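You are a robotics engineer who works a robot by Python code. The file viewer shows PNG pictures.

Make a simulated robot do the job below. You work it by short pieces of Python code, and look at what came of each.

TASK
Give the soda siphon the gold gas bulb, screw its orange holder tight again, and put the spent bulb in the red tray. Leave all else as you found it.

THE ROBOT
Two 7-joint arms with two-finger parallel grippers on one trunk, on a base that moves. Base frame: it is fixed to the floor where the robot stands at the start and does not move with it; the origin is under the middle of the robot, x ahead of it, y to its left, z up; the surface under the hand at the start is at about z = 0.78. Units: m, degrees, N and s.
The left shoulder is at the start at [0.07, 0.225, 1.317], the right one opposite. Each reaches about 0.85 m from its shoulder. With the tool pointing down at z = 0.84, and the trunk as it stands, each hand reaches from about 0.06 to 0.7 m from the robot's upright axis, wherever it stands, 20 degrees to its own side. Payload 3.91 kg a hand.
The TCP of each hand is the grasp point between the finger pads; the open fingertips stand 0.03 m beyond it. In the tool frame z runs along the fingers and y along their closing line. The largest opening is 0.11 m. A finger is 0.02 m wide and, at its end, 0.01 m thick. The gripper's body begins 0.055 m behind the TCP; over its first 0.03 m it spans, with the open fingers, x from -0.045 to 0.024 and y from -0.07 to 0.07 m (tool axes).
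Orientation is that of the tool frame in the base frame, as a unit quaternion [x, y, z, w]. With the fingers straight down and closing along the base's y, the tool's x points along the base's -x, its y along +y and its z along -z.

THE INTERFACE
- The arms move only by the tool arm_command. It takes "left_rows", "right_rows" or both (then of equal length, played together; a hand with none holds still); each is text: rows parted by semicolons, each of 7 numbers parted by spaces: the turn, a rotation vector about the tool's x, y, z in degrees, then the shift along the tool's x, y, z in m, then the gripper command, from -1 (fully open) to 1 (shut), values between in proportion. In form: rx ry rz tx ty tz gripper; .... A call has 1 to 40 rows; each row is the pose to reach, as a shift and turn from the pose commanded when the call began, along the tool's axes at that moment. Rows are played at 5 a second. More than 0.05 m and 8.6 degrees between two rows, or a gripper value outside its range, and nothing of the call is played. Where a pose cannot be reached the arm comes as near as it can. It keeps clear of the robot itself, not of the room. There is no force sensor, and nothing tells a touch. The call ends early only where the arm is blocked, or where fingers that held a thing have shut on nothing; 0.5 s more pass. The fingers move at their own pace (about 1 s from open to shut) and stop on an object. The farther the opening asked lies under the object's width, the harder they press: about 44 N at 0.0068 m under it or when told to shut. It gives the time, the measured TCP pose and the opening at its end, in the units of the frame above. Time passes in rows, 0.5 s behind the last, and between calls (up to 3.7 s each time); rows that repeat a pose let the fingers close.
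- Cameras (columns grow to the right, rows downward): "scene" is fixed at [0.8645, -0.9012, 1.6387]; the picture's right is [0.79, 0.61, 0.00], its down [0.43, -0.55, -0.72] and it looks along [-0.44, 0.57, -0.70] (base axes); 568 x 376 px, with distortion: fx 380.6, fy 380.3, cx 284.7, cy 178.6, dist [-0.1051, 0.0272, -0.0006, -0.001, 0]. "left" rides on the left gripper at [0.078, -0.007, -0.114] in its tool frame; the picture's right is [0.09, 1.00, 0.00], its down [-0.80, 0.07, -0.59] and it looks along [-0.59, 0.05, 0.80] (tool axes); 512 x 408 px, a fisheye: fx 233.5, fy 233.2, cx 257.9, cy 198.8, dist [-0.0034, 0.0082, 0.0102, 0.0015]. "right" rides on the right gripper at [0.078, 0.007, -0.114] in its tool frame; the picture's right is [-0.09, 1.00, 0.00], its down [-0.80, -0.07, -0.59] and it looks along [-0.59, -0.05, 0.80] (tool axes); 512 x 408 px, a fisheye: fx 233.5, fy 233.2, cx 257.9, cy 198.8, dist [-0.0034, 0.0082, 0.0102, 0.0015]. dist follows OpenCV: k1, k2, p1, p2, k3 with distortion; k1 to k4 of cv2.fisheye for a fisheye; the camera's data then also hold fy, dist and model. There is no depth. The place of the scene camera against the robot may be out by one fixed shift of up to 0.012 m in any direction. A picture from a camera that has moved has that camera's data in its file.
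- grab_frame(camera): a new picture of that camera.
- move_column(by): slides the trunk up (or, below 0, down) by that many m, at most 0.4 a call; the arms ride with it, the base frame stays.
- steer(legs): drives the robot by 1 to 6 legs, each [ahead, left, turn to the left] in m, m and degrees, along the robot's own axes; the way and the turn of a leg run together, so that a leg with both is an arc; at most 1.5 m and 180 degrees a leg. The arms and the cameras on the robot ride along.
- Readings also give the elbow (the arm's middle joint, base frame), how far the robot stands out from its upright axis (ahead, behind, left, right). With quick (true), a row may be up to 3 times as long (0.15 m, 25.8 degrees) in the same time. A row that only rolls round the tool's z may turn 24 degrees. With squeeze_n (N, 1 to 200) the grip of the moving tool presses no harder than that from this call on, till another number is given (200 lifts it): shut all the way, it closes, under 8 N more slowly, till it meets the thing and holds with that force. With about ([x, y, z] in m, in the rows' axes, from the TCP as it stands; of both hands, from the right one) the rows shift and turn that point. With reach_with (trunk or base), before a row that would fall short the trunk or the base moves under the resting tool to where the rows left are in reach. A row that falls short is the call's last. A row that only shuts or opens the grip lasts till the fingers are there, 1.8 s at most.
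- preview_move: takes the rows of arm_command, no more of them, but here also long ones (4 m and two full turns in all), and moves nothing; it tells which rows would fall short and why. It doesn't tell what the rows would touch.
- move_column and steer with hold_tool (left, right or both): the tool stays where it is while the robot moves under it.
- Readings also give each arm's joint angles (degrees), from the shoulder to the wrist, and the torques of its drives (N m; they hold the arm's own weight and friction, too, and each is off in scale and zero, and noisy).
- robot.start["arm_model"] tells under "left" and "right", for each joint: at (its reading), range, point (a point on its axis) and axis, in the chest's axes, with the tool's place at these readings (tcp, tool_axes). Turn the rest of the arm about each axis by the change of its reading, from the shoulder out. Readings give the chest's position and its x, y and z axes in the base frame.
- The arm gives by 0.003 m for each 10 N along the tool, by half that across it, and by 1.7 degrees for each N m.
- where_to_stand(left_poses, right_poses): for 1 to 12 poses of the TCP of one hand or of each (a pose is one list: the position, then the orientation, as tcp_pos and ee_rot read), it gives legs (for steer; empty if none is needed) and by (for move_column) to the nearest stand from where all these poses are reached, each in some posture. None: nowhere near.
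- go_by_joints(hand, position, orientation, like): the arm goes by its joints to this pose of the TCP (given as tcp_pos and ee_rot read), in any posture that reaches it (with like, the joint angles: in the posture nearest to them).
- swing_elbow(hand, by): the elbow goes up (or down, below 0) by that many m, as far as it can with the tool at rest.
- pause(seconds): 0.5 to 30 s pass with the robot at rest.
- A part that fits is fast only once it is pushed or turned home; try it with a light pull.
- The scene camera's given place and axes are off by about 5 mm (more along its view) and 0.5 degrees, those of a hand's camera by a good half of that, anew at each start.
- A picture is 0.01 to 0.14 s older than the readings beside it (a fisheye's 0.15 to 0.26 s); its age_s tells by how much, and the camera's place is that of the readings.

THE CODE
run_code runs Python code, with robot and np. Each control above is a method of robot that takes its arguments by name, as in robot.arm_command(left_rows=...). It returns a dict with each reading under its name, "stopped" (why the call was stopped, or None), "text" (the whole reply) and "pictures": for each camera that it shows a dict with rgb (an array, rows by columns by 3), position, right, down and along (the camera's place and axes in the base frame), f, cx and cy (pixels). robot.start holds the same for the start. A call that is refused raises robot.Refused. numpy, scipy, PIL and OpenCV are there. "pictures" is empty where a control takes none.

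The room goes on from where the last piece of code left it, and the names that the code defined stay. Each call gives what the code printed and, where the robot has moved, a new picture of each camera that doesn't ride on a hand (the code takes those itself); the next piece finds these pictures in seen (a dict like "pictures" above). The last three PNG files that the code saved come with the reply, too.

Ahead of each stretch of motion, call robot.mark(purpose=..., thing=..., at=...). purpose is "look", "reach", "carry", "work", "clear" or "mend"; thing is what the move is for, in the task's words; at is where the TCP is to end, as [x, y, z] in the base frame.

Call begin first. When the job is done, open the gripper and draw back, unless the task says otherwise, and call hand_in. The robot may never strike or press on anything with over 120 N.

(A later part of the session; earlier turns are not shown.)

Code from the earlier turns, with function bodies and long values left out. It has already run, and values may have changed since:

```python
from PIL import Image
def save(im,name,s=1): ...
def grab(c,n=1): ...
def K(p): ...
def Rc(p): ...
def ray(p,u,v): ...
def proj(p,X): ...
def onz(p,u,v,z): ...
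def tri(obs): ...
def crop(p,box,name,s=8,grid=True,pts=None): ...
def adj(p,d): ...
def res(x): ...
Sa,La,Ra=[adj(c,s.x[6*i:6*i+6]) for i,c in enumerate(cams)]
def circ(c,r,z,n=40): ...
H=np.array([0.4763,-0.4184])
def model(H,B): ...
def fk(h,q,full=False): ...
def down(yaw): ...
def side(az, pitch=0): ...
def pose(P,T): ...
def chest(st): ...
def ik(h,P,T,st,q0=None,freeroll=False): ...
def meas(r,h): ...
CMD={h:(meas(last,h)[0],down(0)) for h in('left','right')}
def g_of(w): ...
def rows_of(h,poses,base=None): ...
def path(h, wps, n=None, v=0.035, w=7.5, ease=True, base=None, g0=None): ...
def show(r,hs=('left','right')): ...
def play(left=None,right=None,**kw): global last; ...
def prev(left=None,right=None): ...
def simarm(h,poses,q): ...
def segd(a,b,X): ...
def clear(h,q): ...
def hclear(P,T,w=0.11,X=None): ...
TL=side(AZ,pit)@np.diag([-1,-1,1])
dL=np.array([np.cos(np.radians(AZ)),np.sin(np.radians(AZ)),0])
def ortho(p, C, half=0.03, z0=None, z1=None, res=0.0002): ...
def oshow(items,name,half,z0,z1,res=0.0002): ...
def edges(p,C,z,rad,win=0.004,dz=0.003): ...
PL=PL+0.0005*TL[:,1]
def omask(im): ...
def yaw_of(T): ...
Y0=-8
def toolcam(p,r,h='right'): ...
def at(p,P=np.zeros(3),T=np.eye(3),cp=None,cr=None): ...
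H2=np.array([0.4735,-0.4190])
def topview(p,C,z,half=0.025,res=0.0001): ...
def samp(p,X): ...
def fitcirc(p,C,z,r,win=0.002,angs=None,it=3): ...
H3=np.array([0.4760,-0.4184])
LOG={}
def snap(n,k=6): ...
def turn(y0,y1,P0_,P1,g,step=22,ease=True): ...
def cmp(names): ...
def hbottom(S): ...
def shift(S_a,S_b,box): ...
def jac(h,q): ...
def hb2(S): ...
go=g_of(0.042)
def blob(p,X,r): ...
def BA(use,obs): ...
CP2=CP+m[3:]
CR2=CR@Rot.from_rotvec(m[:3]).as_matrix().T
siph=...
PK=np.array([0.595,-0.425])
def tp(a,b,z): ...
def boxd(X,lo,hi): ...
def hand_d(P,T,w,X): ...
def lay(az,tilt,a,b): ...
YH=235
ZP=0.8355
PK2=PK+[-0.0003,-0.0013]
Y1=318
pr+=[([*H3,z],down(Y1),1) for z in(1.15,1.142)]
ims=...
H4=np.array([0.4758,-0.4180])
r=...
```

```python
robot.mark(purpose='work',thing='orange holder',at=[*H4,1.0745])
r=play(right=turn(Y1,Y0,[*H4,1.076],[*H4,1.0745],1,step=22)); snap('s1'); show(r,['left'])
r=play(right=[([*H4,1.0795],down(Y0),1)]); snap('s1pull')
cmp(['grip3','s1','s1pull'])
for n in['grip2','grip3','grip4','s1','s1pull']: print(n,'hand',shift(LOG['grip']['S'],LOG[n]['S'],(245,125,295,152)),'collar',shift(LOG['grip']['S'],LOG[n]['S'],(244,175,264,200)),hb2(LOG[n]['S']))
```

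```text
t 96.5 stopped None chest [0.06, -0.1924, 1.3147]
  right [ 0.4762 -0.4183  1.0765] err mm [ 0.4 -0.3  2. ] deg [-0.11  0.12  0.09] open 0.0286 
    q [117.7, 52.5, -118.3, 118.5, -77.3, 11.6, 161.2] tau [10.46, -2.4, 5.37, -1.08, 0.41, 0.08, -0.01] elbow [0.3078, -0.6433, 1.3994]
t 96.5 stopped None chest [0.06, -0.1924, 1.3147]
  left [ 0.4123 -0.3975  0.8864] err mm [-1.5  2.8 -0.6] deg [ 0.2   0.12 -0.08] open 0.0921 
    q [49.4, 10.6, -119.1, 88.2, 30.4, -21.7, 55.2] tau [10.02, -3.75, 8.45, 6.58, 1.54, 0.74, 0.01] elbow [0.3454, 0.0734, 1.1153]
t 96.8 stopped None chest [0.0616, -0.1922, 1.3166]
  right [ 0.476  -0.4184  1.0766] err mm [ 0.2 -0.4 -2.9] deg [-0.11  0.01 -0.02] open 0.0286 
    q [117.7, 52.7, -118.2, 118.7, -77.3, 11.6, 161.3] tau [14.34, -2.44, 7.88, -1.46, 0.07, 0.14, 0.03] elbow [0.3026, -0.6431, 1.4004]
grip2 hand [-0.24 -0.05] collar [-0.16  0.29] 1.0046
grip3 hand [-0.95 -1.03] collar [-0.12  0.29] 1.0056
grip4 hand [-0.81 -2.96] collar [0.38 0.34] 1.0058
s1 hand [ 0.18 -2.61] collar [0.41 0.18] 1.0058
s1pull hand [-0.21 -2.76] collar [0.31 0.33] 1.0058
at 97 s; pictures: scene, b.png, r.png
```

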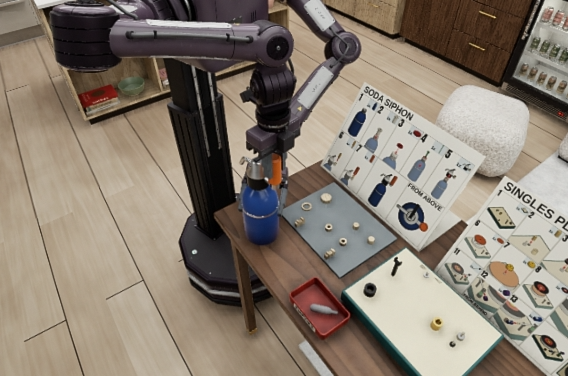

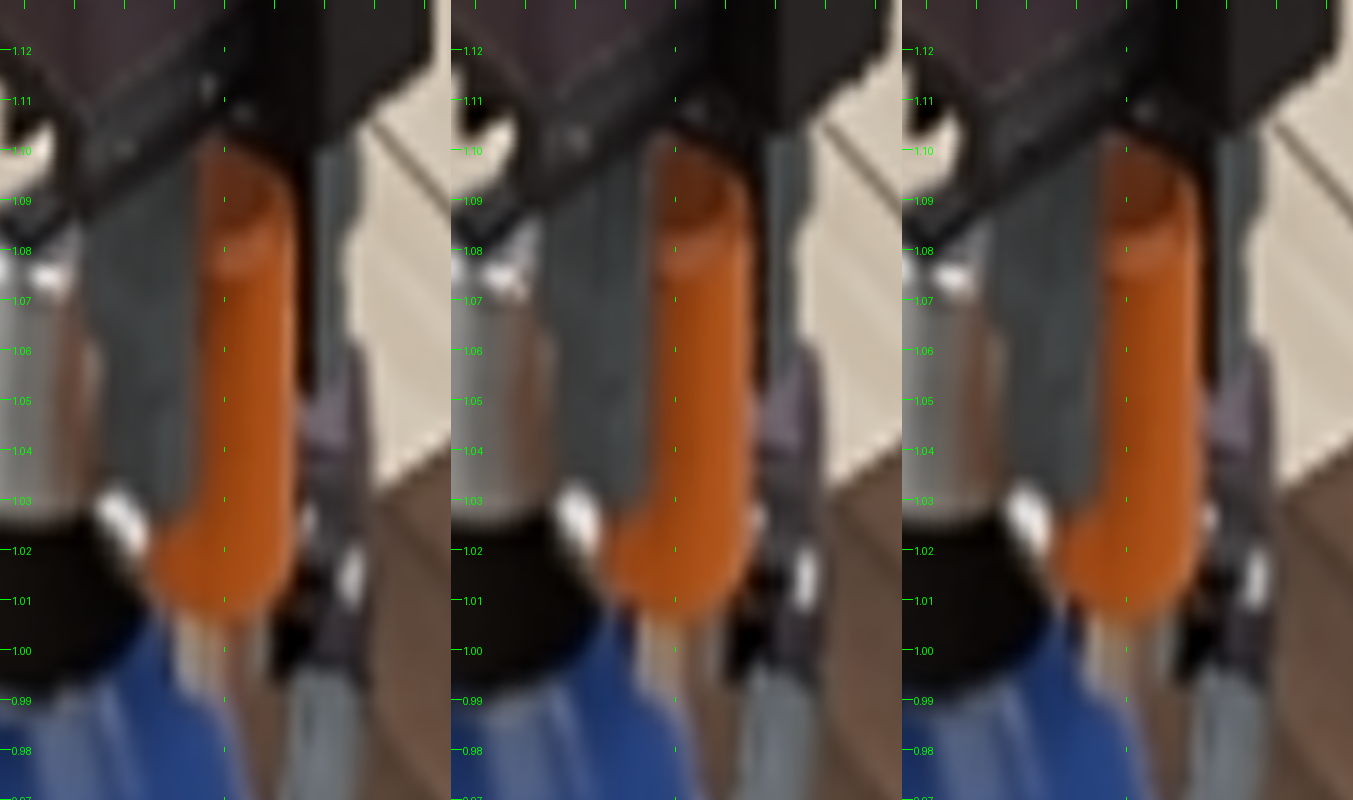

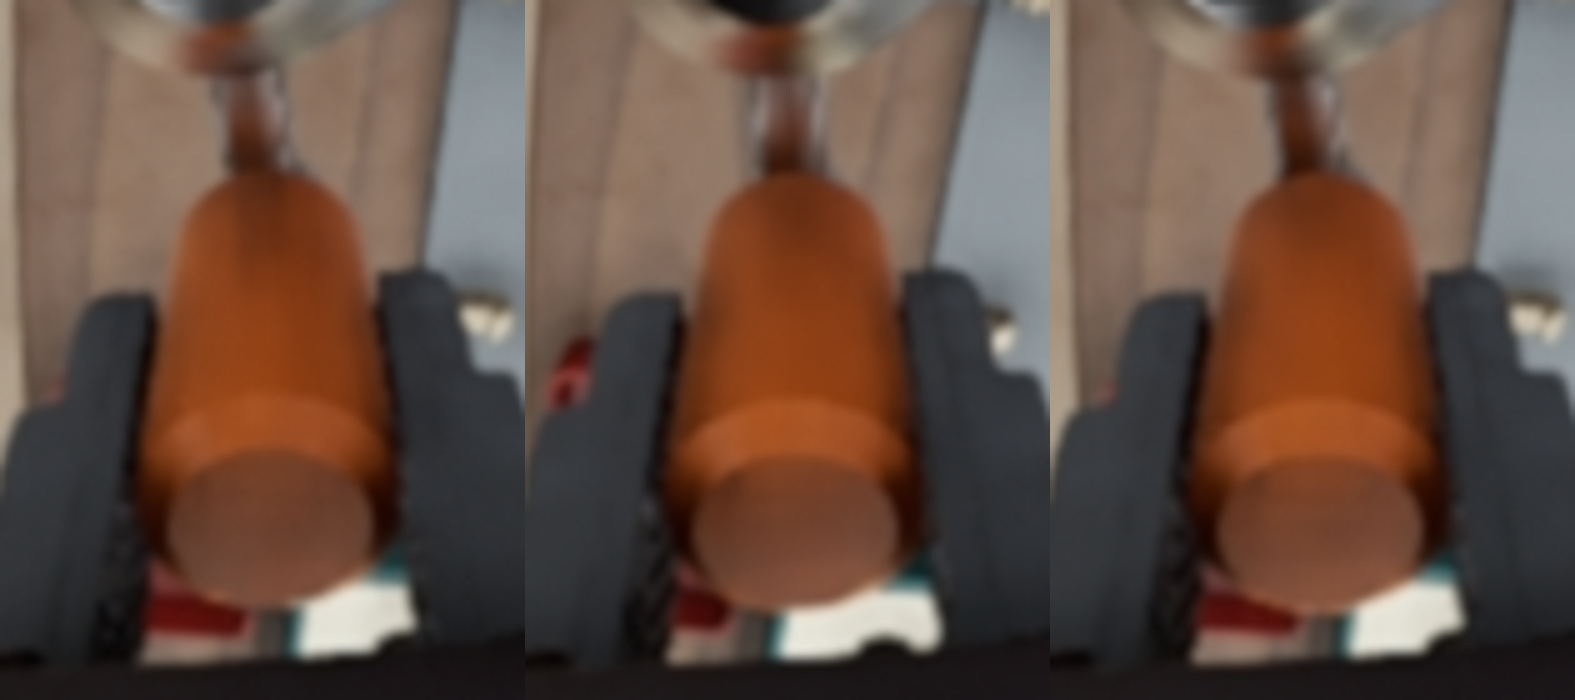

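```python
for k,z in((2,1.0765),(3,1.0752)):
    robot.mark(purpose='work',thing='orange holder',at=[*H4,z-0.002])
    pr=[(*CMD['right'],go)]+turn(Y0,Y1,CMD['right'][0],[*H4,z],go,step=23.5)+[([*H4,z],down(Y1),1)]+turn(Y1,Y0,[*H4,z],[*H4,z-0.002],1,step=22)
    r=play(right=pr); snap('s%d'%k); show(r,['left'])
    if r['stopped'] or abs(r['right_joint torques'][6])>0.4: break
ns=[n for n in('s1','s2','s3') if n in LOG]; cmp(ns)
for n in ns: print(n,'hand',shift(LOG['grip']['S'],LOG[n]['S'],(245,125,295,152)),'collar',shift(LOG['grip']['S'],LOG[n]['S'],(244,175,264,200)),hb2(LOG[n]['S']))
```

```text
t 105.1 stopped None chest [0.0614, -0.192, 1.317]
  right [ 0.4763 -0.4165  1.0744] err mm [ 0.5  1.5 -0.1] deg [-0.11  0.12 -0.02] open 0.0287 
    q [118.9, 52.3, -120.0, 118.9, -76.1, 11.7, 161.6] tau [12.04, -3.25, 6.46, -2.02, 0.08, -0.1, 0.01] elbow [0.3038, -0.6418, 1.4034]
t 105.1 stopped None chest [0.0614, -0.192, 1.317]
  left [ 0.4125 -0.3975  0.8864] err mm [-1.3  2.8 -0.6] deg [0.16 0.12 0.22] open 0.0921 
    q [49.4, 10.6, -119.1, 88.2, 30.4, -21.7, 55.1] tau [9.14, -3.8, 8.3, 5.95, 1.81, 0.83, -0.07] elbow [0.3444, 0.0724, 1.1148]
t 113.6 stopped None chest [0.0615, -0.1922, 1.3163]
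  right [ 0.4763 -0.4182  1.074 ] err mm [ 0.5 -0.2  0.8] deg [ 0.13  0.22 -0.14] open 0.0291 
    q [118.9, 52.0, -120.3, 118.6, -75.9, 12.1, 161.6] tau [12.29, -2.47, 6.8, -1.29, 0.37, -0.01, -0.01] elbow [0.3056, -0.6428, 1.4024]
t 113.6 stopped None chest [0.0615, -0.1922, 1.3163]
  left [ 0.4125 -0.3975  0.8863] err mm [-1.3  2.8 -0.7] deg [0.1  0.08 0.03] open 0.0921 
    q [49.5, 10.7, -119.1, 88.4, 30.5, -21.8, 55.0] tau [9.88, -3.12, 8.51, 6.53, 1.64, 0.69, -0.05] elbow [0.3415, 0.0725, 1.1147]
s1 hand [ 0.18 -2.61] collar [0.41 0.18] 1.0058
s2 hand [-0.54 -1.31] collar [0.45 0.35] 1.0047
s3 hand [0.55 0.23] collar [0.45 0.22] 1.0037
at 114 s; pictures: scene, b.png, r.png
```

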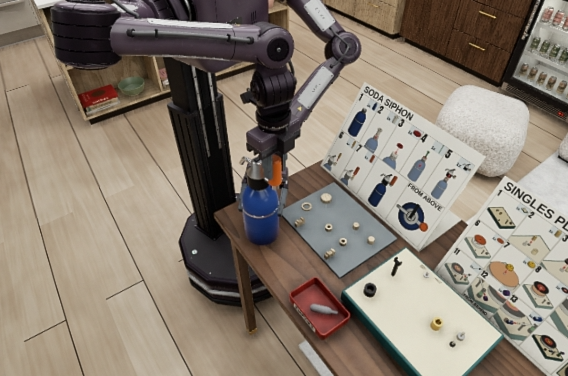

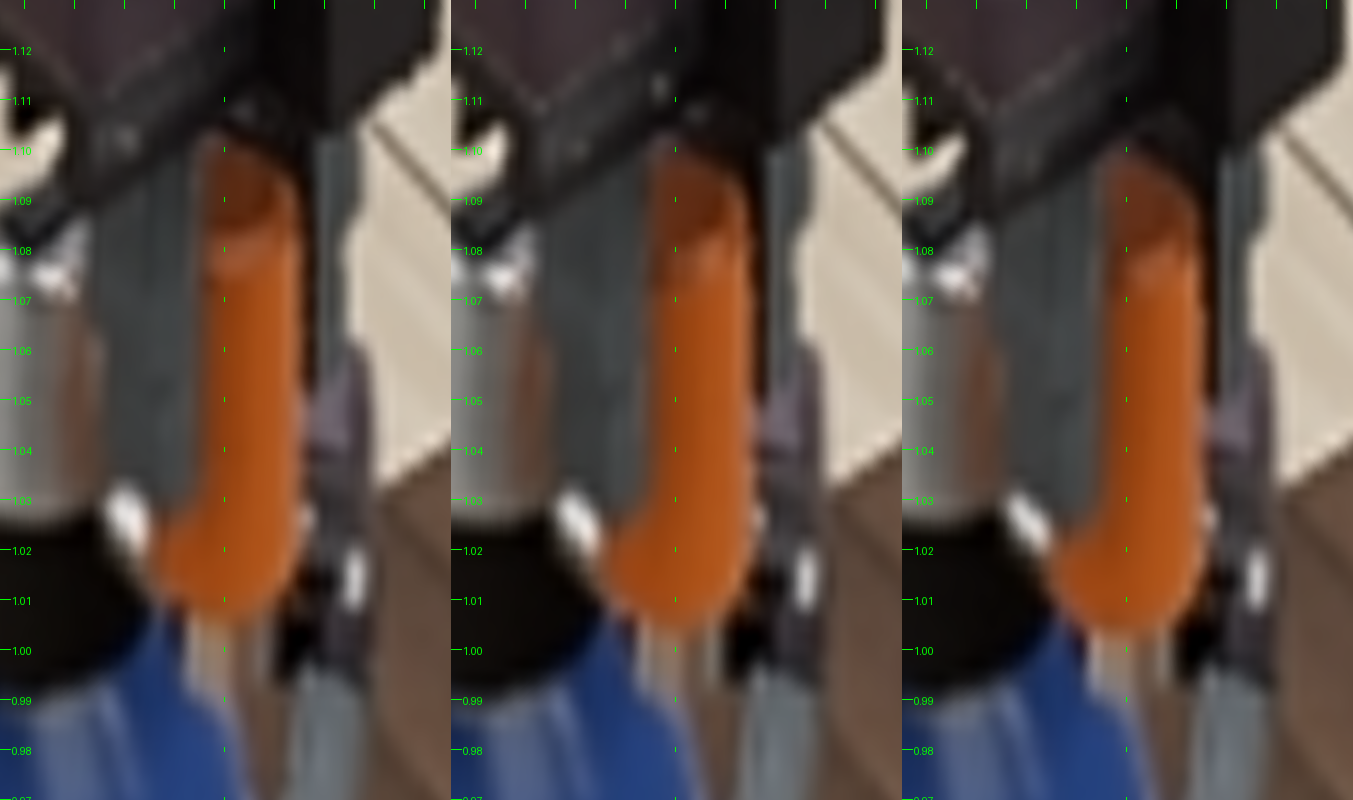

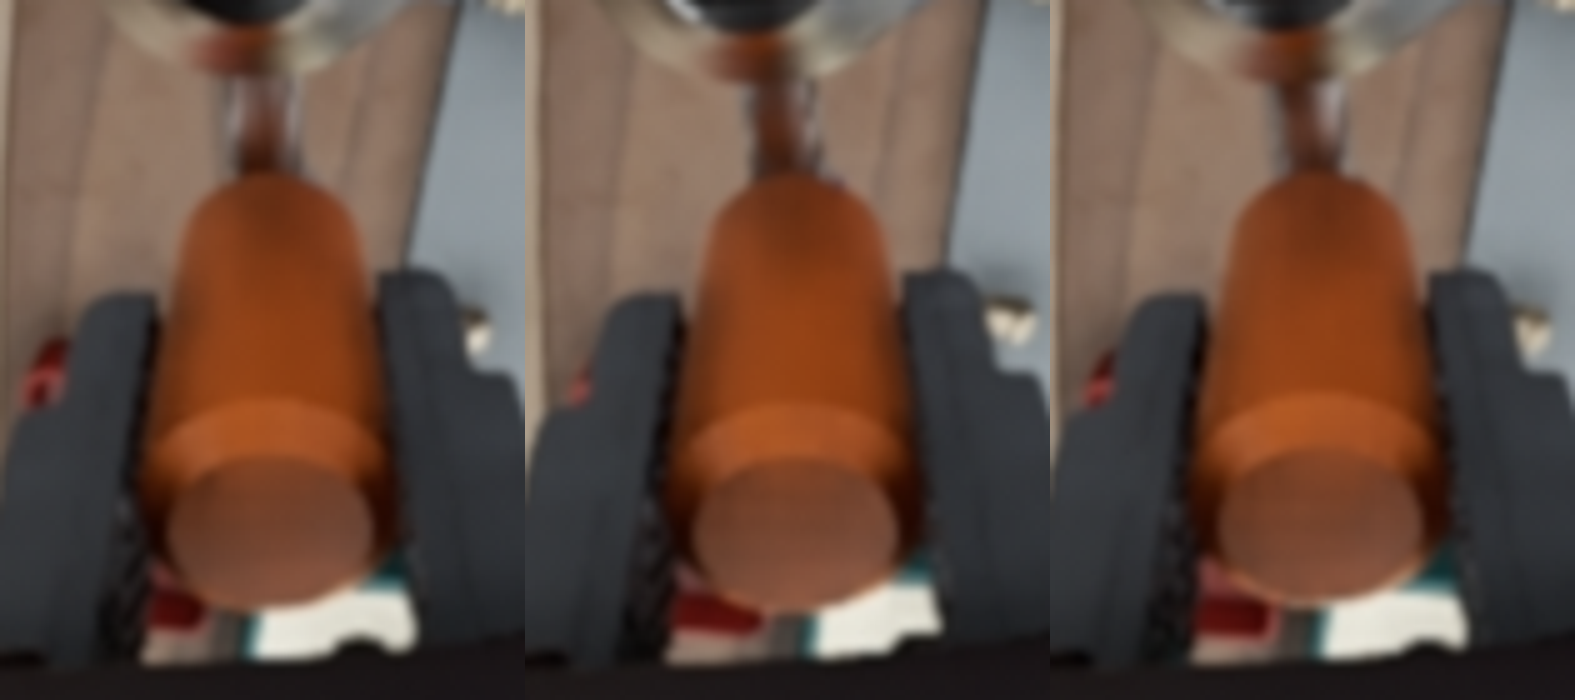

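```python
z=1.0738; Y2=200
robot.mark(purpose='work',thing='orange holder',at=[*H4,z-0.001])
pr=[(*CMD['right'],go)]+turn(Y0,Y2,CMD['right'][0],[*H4,z],go,step=23.5)+[([*H4,z],down(Y2),1)]+turn(Y2,Y2-75,[*H4,z],[*H4,z-0.001],1,step=19)
r=play(right=pr); yw=Y2-75
while abs(r['right_joint torques'][6])<0.25 and yw>0 and not r['stopped']:
    yw-=15; r=play(right=[([*H4,z-0.001],down(yw+7.5),1),([*H4,z-0.001],down(yw),1)]); print('yaw',yw)
snap('s4'); show(r,['left']); cmp(['u180','s4'])
print('collar',shift(LOG['grip']['S'],LOG['s4']['S'],(244,175,264,200)),hb2(LOG['s4']['S']))
```

```text
t 118.8 stopped None chest [0.0605, -0.1917, 1.3177]
  right [ 0.475  -0.4189  1.0751] err mm [-0.8 -0.9  2.3] deg [ 0.1  -0.05 -0.28] open 0.0291 
    q [120.9, 51.7, -122.7, 119.0, -74.2, 12.4, 29.0] tau [11.01, -3.14, 5.79, -1.25, 0.2, -0.04, -0.04] elbow [0.3033, -0.6397, 1.4072]
t 119.6 stopped None chest [0.0606, -0.1917, 1.3177]
  right [ 0.4748 -0.419   1.075 ] err mm [-1.  -1.   2.2] deg [0.16 0.03 0.11] open 0.0291 
    q [119.5, 52.3, -121.0, 119.0, -75.3, 11.8, 43.4] tau [10.87, -2.54, 5.78, -1.05, 0.18, 0.12, 0.12] elbow [0.3051, -0.6419, 1.4043]
yaw 110
t 120.4 stopped None chest [0.0605, -0.1916, 1.3178]
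  right [ 0.4755 -0.4187  1.074 ] err mm [-0.3 -0.7  1.2] deg [0. 0. 1.] open 0.0291 
    q [119.4, 52.3, -121.0, 119.1, -75.4, 11.7, 57.6] tau [10.87, -3.02, 5.87, -1.74, 0.39, 0.27, 0.52] elbow [0.3051, -0.6419, 1.4043]
yaw 95
t 120.4 stopped None chest [0.0605, -0.1916, 1.3178]
  left [ 0.4122 -0.397   0.8864] err mm [-1.6  3.3 -0.6] deg [ 0.08  0.08 -0.67] open 0.0921 
    q [49.7, 10.8, -119.2, 88.2, 30.0, -20.9, 55.3] tau [10.27, -4.06, 8.74, 6.2, 1.92, 0.78, 0.17] elbow [0.347, 0.0744, 1.121]
collar [ 0.52 -0.01] 1.0033
at 120 s; pictures: scene, b.png, r.png
```

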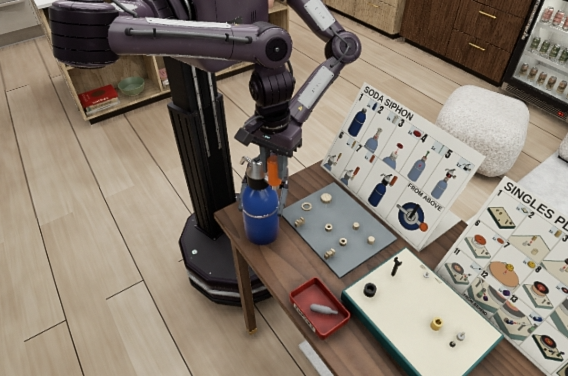

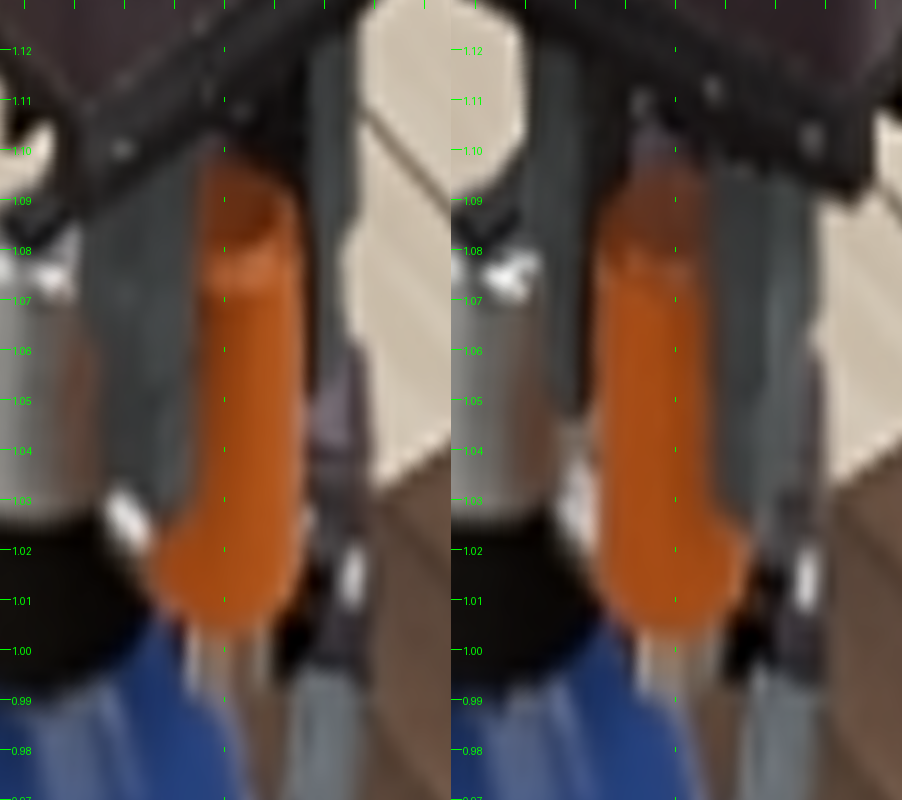

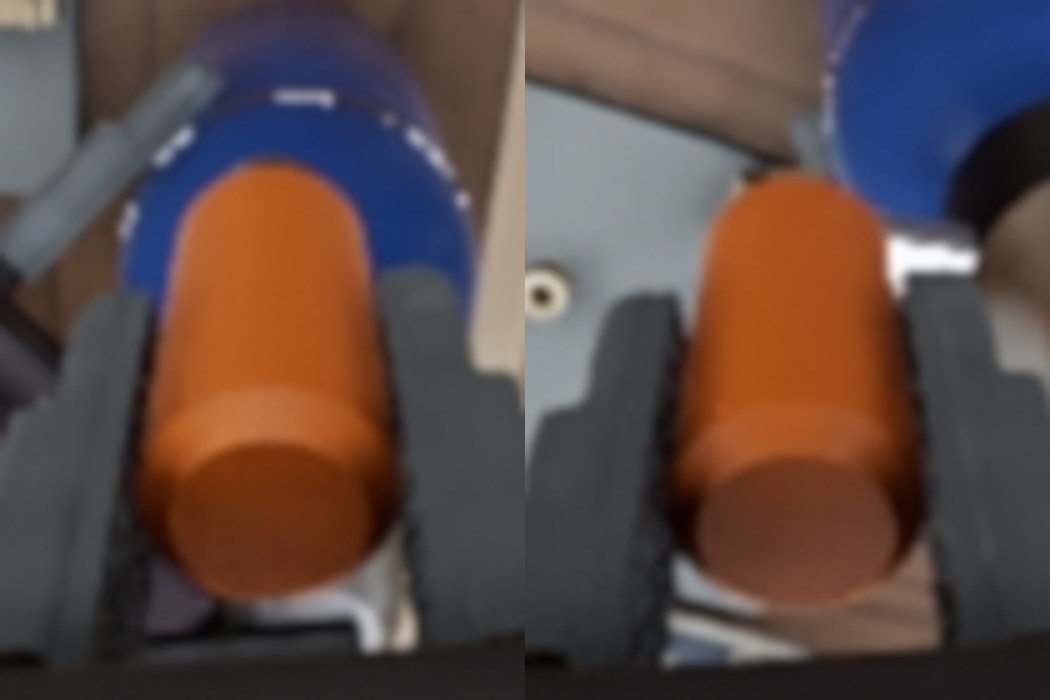

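```python
robot.mark(purpose='work',thing='orange holder',at=[*H4,z-0.001])
tq=[r['right_joint torques'][6]]
for i in range(3):
    yw-=6; r=play(right=[([*H4,z-0.001],down(yw),1)]); show(r,['left']); tq.append(r['right_joint torques'][6]); print('yaw',yw)
    if tq[-1]>0.9 or r['stopped'] or (i>0 and tq[-1]<tq[-2]+0.04): break
print(tq); snap('s5'); cmp(['s4','s5'])
print('collar',shift(LOG['s4']['S'],LOG['s5']['S'],(244,175,264,200)),'spout',shift(LOG['s4']['S'],LOG['s5']['S'],(236,154,251,166)),hb2(LOG['s5']['S']))
```

```text
t 120.9 stopped None chest [0.0604, -0.1913, 1.3178]
  right [ 0.4755 -0.4177  1.0741] err mm [-0.3  0.3  1.3] deg [-0.16  0.    1.  ] open 0.0292 
    q [118.8, 52.2, -120.2, 118.9, -75.9, 11.6, 63.5] tau [11.02, -2.37, 5.78, -1.81, 0.4, -0.01, 0.69] elbow [0.3036, -0.6431, 1.4031]
t 120.9 stopped None chest [0.0604, -0.1913, 1.3178]
  left [ 0.4125 -0.3972  0.8857] err mm [-1.3  3.1 -1.3] deg [-0.04  0.18 -1.08] open 0.0921 
    q [49.8, 10.8, -119.2, 88.2, 29.7, -20.6, 55.5] tau [9.43, -4.33, 9.33, 6.36, 2.11, 0.54, 0.09] elbow [0.3473, 0.0757, 1.1171]
yaw 89
t 121.5 stopped None chest [0.0604, -0.1913, 1.3178]
  right [ 0.4759 -0.4175  1.074 ] err mm [0.1 0.5 1.2] deg [0.01 0.16 1.  ] open 0.0288 
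    q [118.2, 52.4, -119.5, 118.7, -76.3, 11.5, 69.5] tau [11.48, -1.86, 5.42, -1.51, 0.19, -0.11, 0.51] elbow [0.3058, -0.6431, 1.4013]
t 121.5 stopped None chest [0.0604, -0.1913, 1.3178]
  left [ 0.4125 -0.3974  0.8857] err mm [-1.3  2.9 -1.3] deg [ 0.1   0.17 -0.84] open 0.0921 
    q [49.8, 10.8, -119.2, 88.2, 29.7, -20.8, 55.5] tau [9.5, -4.17, 9.0, 6.41, 2.18, 0.48, 0.08] elbow [0.3451, 0.0728, 1.1197]
yaw 83
[0.52, 0.69, 0.51]
collar [ 0.13 -0.07] spout [ 0.31 -0.24] 1.003
at 121 s; pictures: scene, b.png, r.png
```

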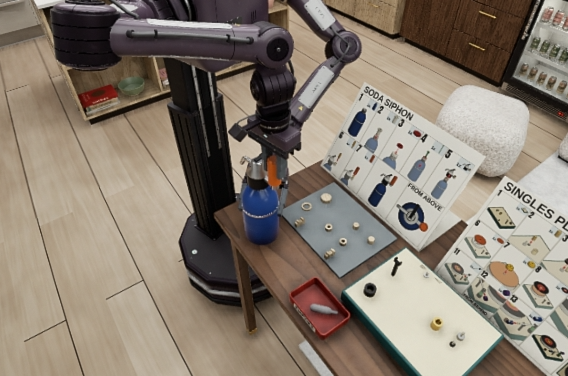

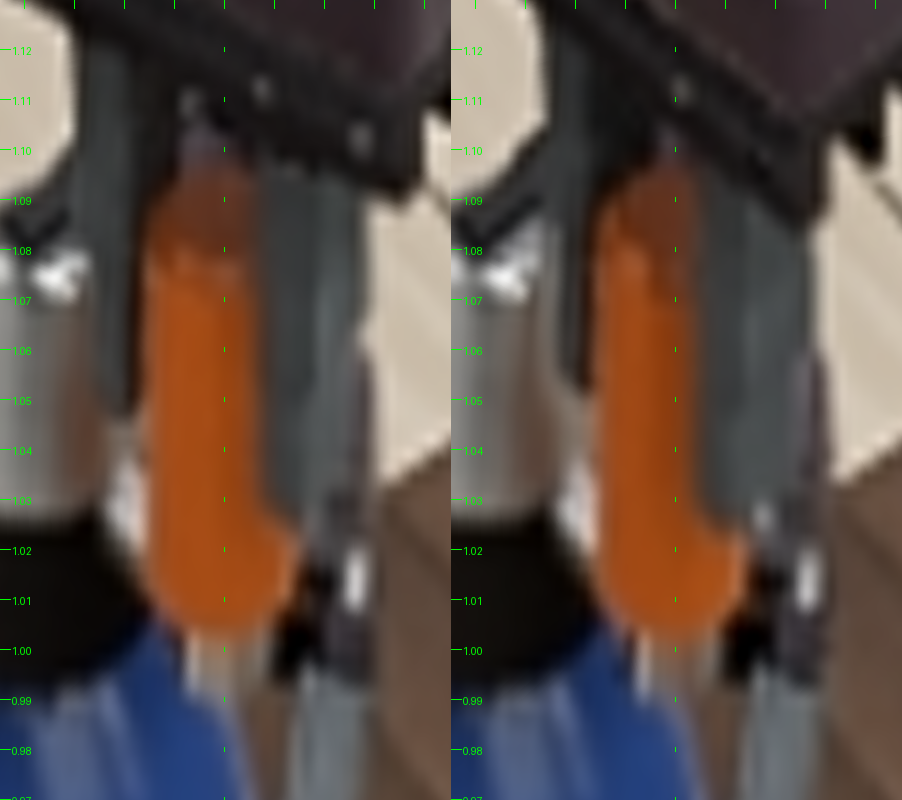

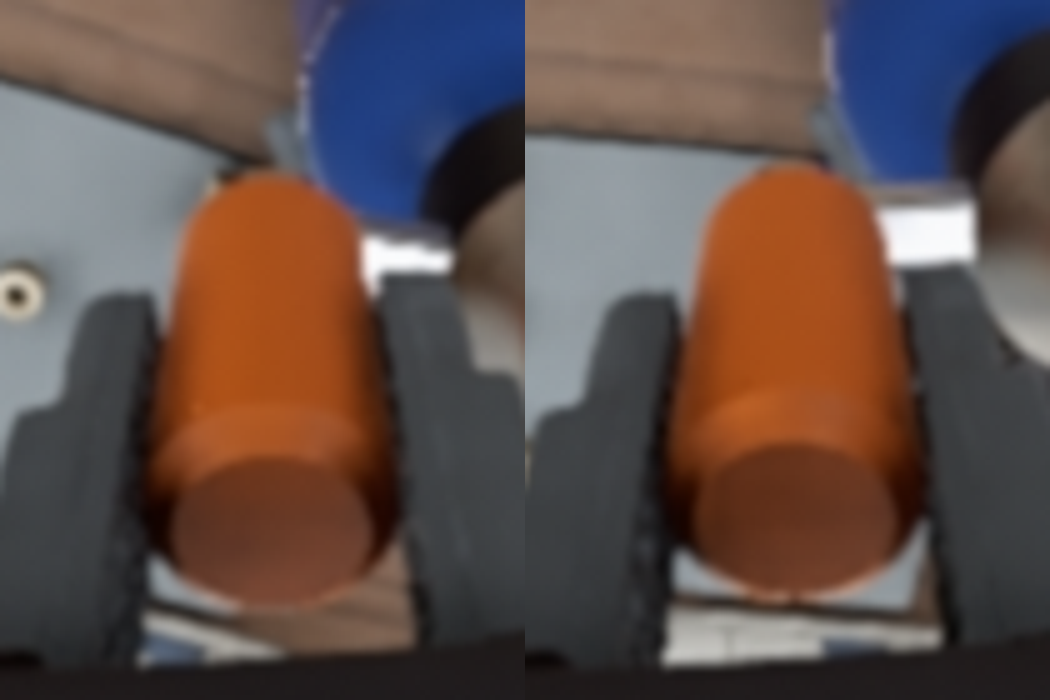

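```python
PRend=np.array([*H4,1.18]); PLend=PL-0.10*dL+[0,0,0.035]
Pr,Tr=CMD['right']
pl=path('left',[(PLend,TL,-1)],n=5,g0=-1); pr=path('right',[(PRend,Tr,go)],n=5,g0=go)
pr=[(P,T,g if P[2]<1.13 else -1) for P,T,g in pr]
prev(left=pl,right=pr)
robot.mark(purpose='clear',thing='orange holder',at=PRend.tolist())
r=play(right=[(Pr,Tr,go)])
robot.mark(purpose='clear',thing='soda siphon',at=PLend.tolist())
r=play(left=[(PL,TL,-1)]+pl,right=[(Pr,Tr,go)]+pr)
a=snap('end',8); Le=grab('left',4)
oshow([(Sa,H),(a['S'],H)],'b.png',0.06,0.97,1.11,0.0002)
Image.fromarray(np.hstack([np.array(Image.fromarray(p['rgb']).crop((225,135,410,345)).resize((740,840),Image.BICUBIC)) for p in(Sa,a['S'])])).save('c.png')
save(a['R']['rgb'],'r.png',2)
for n,b in[('bottle',(246,205,276,246)),('tray',(285,272,322,296)),('mat',(298,190,335,232)),('card',(340,100,460,220)),('player',(355,255,440,335))]: print(n,shift(Sa,a['S'],b))
print(hb2(Sa),hb2(a['S']))
```

```text
every row is in reach
t 122.2 stopped None chest [0.0606, -0.1916, 1.3177]
  right [ 0.4748 -0.4185  1.0726] err mm [-1.  -0.5 -0.2] deg [ 0.01  0.16 -0.06] open 0.0417 
    q [118.0, 52.5, -119.5, 118.7, -76.2, 11.4, 70.3] tau [12.11, -3.33, 6.31, -1.43, -0.08, 0.17, -0.02] elbow [0.305, -0.6436, 1.4019]
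t 124.8 stopped None chest [0.0605, -0.1912, 1.3158]
  left [ 0.3666 -0.3109  0.9227] err mm [-0.3  1.1  0.7] deg [ 0.2   0.12 -0.08] open 0.1102 
    q [51.3, 27.5, -124.6, 109.8, 38.1, -22.4, 44.1] tau [8.29, 0.26, 7.14, 6.05, 1.53, 0.61, -0.03] elbow [0.3335, 0.1592, 1.137]
  right [ 0.4752 -0.4199  1.1787] err mm [-0.6 -1.9 -1.3] deg [ 0.41  0.06 -0.06] open 0.1099 
    q [142.1, 48.1, -128.0, 118.6, -77.7, 30.2, 69.7] tau [11.21, -3.82, 5.58, -3.1, -0.03, 0.04, -0.01] elbow [0.266, -0.6267, 1.4753]
bottle [-2.79 -0.49]
tray [-0.06  0.04]
mat [0.04 0.04]
card [ 0. -0.]
player [-0.   -0.02]
1.0023 1.0036
at 125 s; pictures: scene, b.png, c.png, r.png
```

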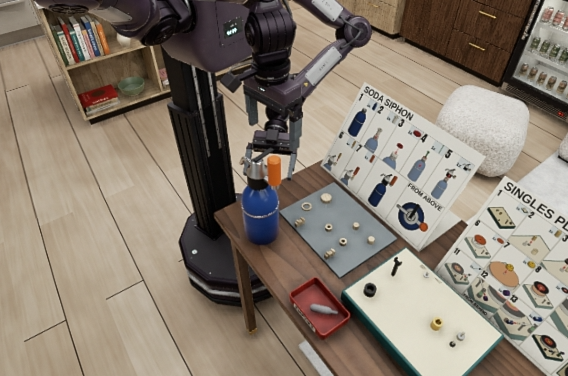

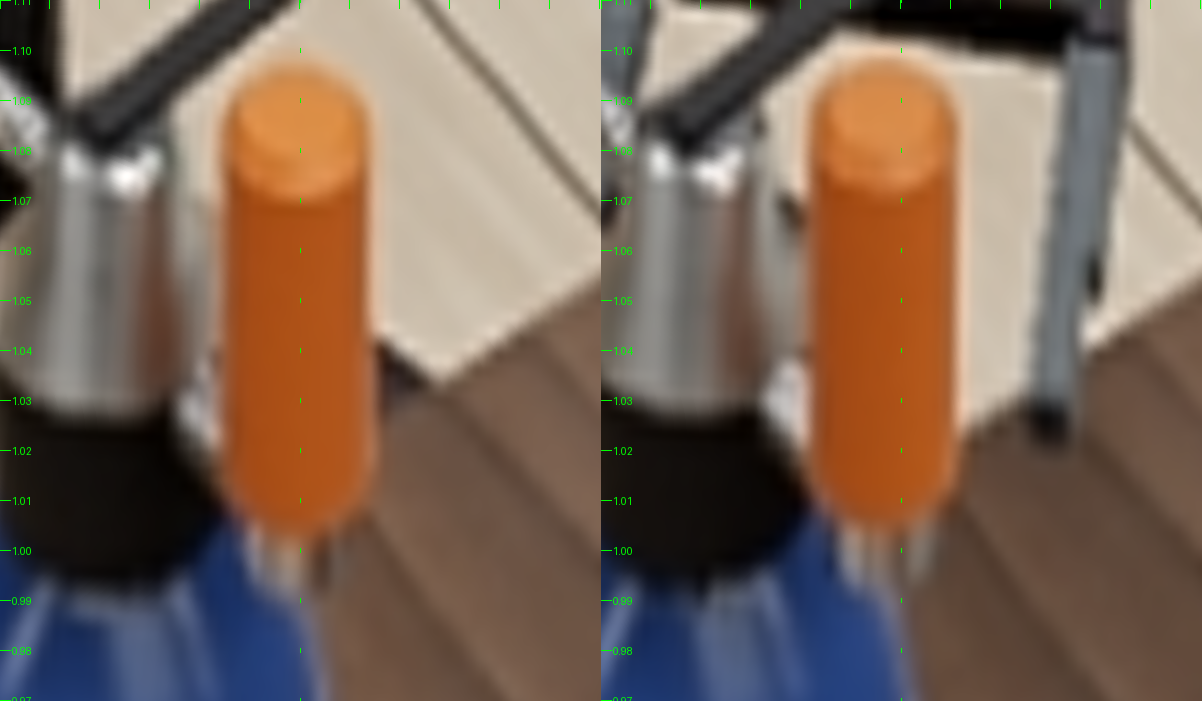

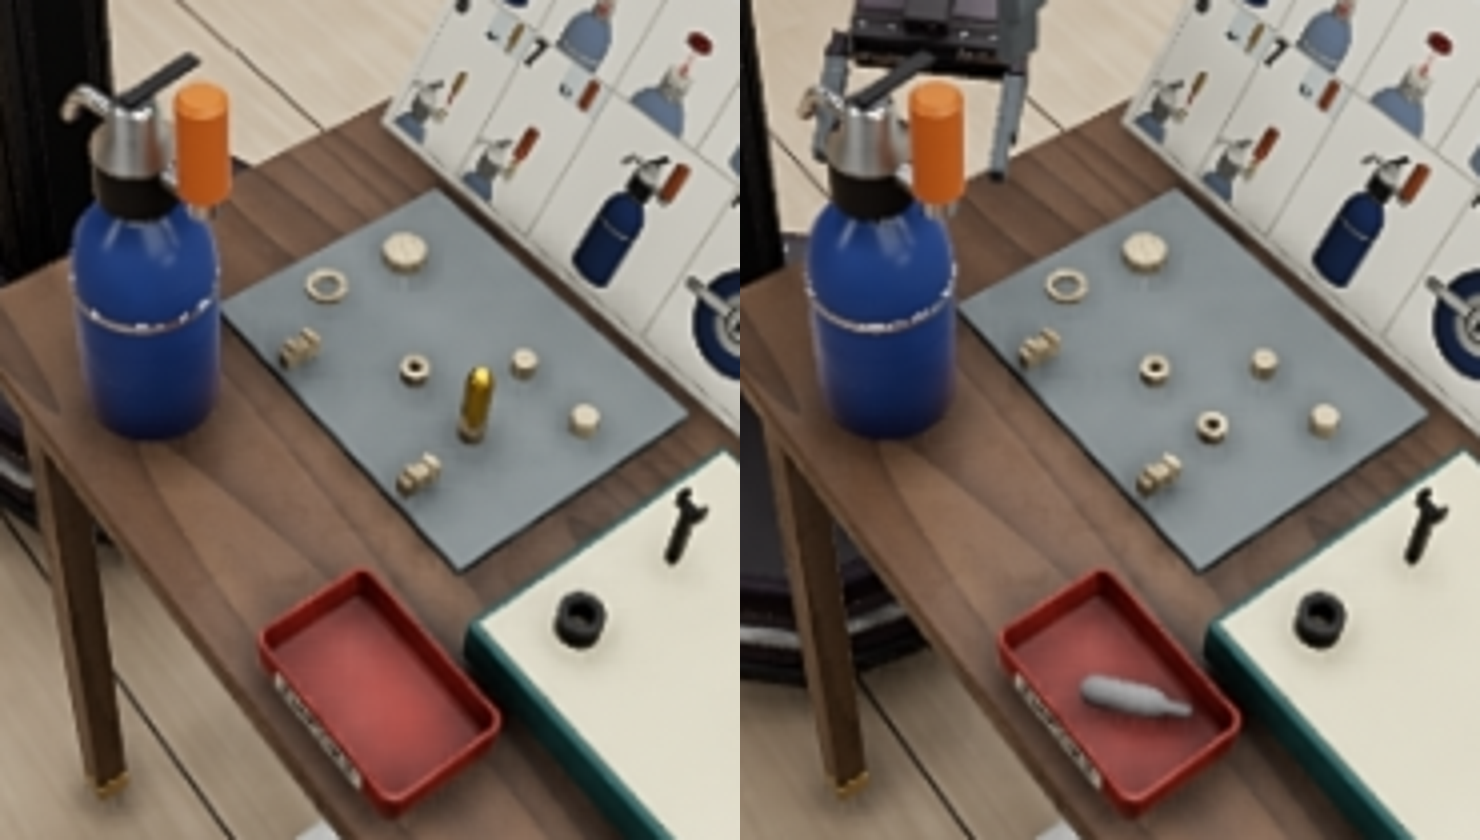

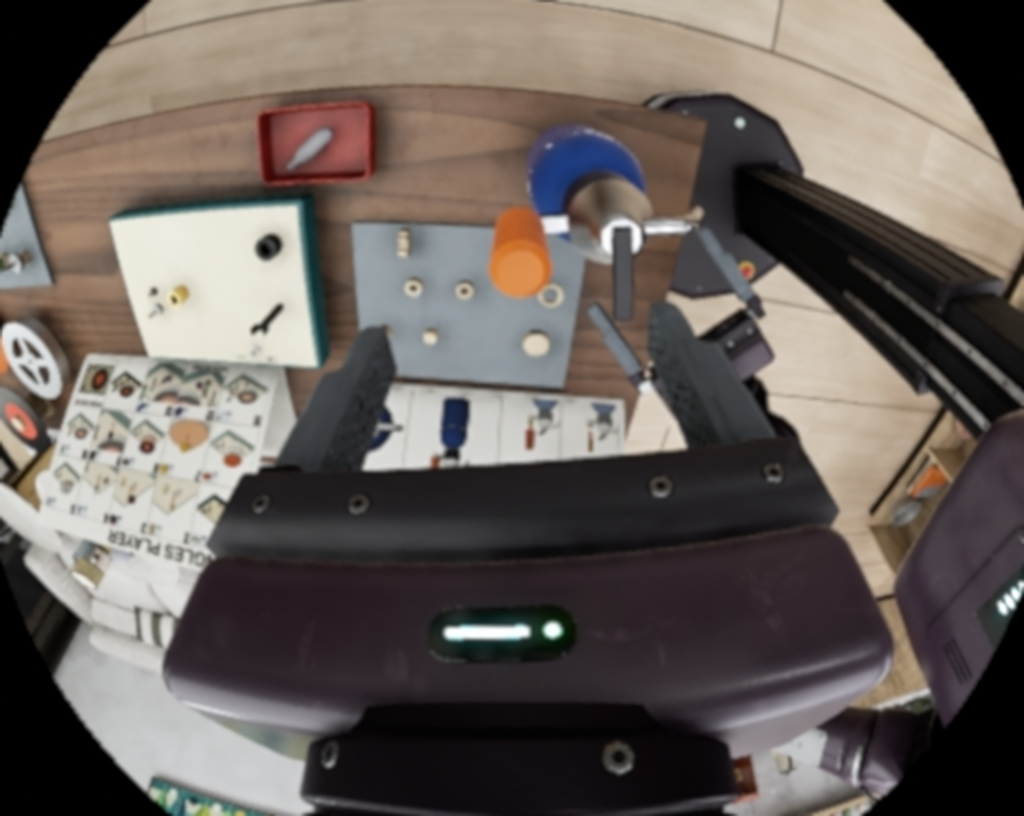

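Request:
hand_in()

```text
Handed in.
```

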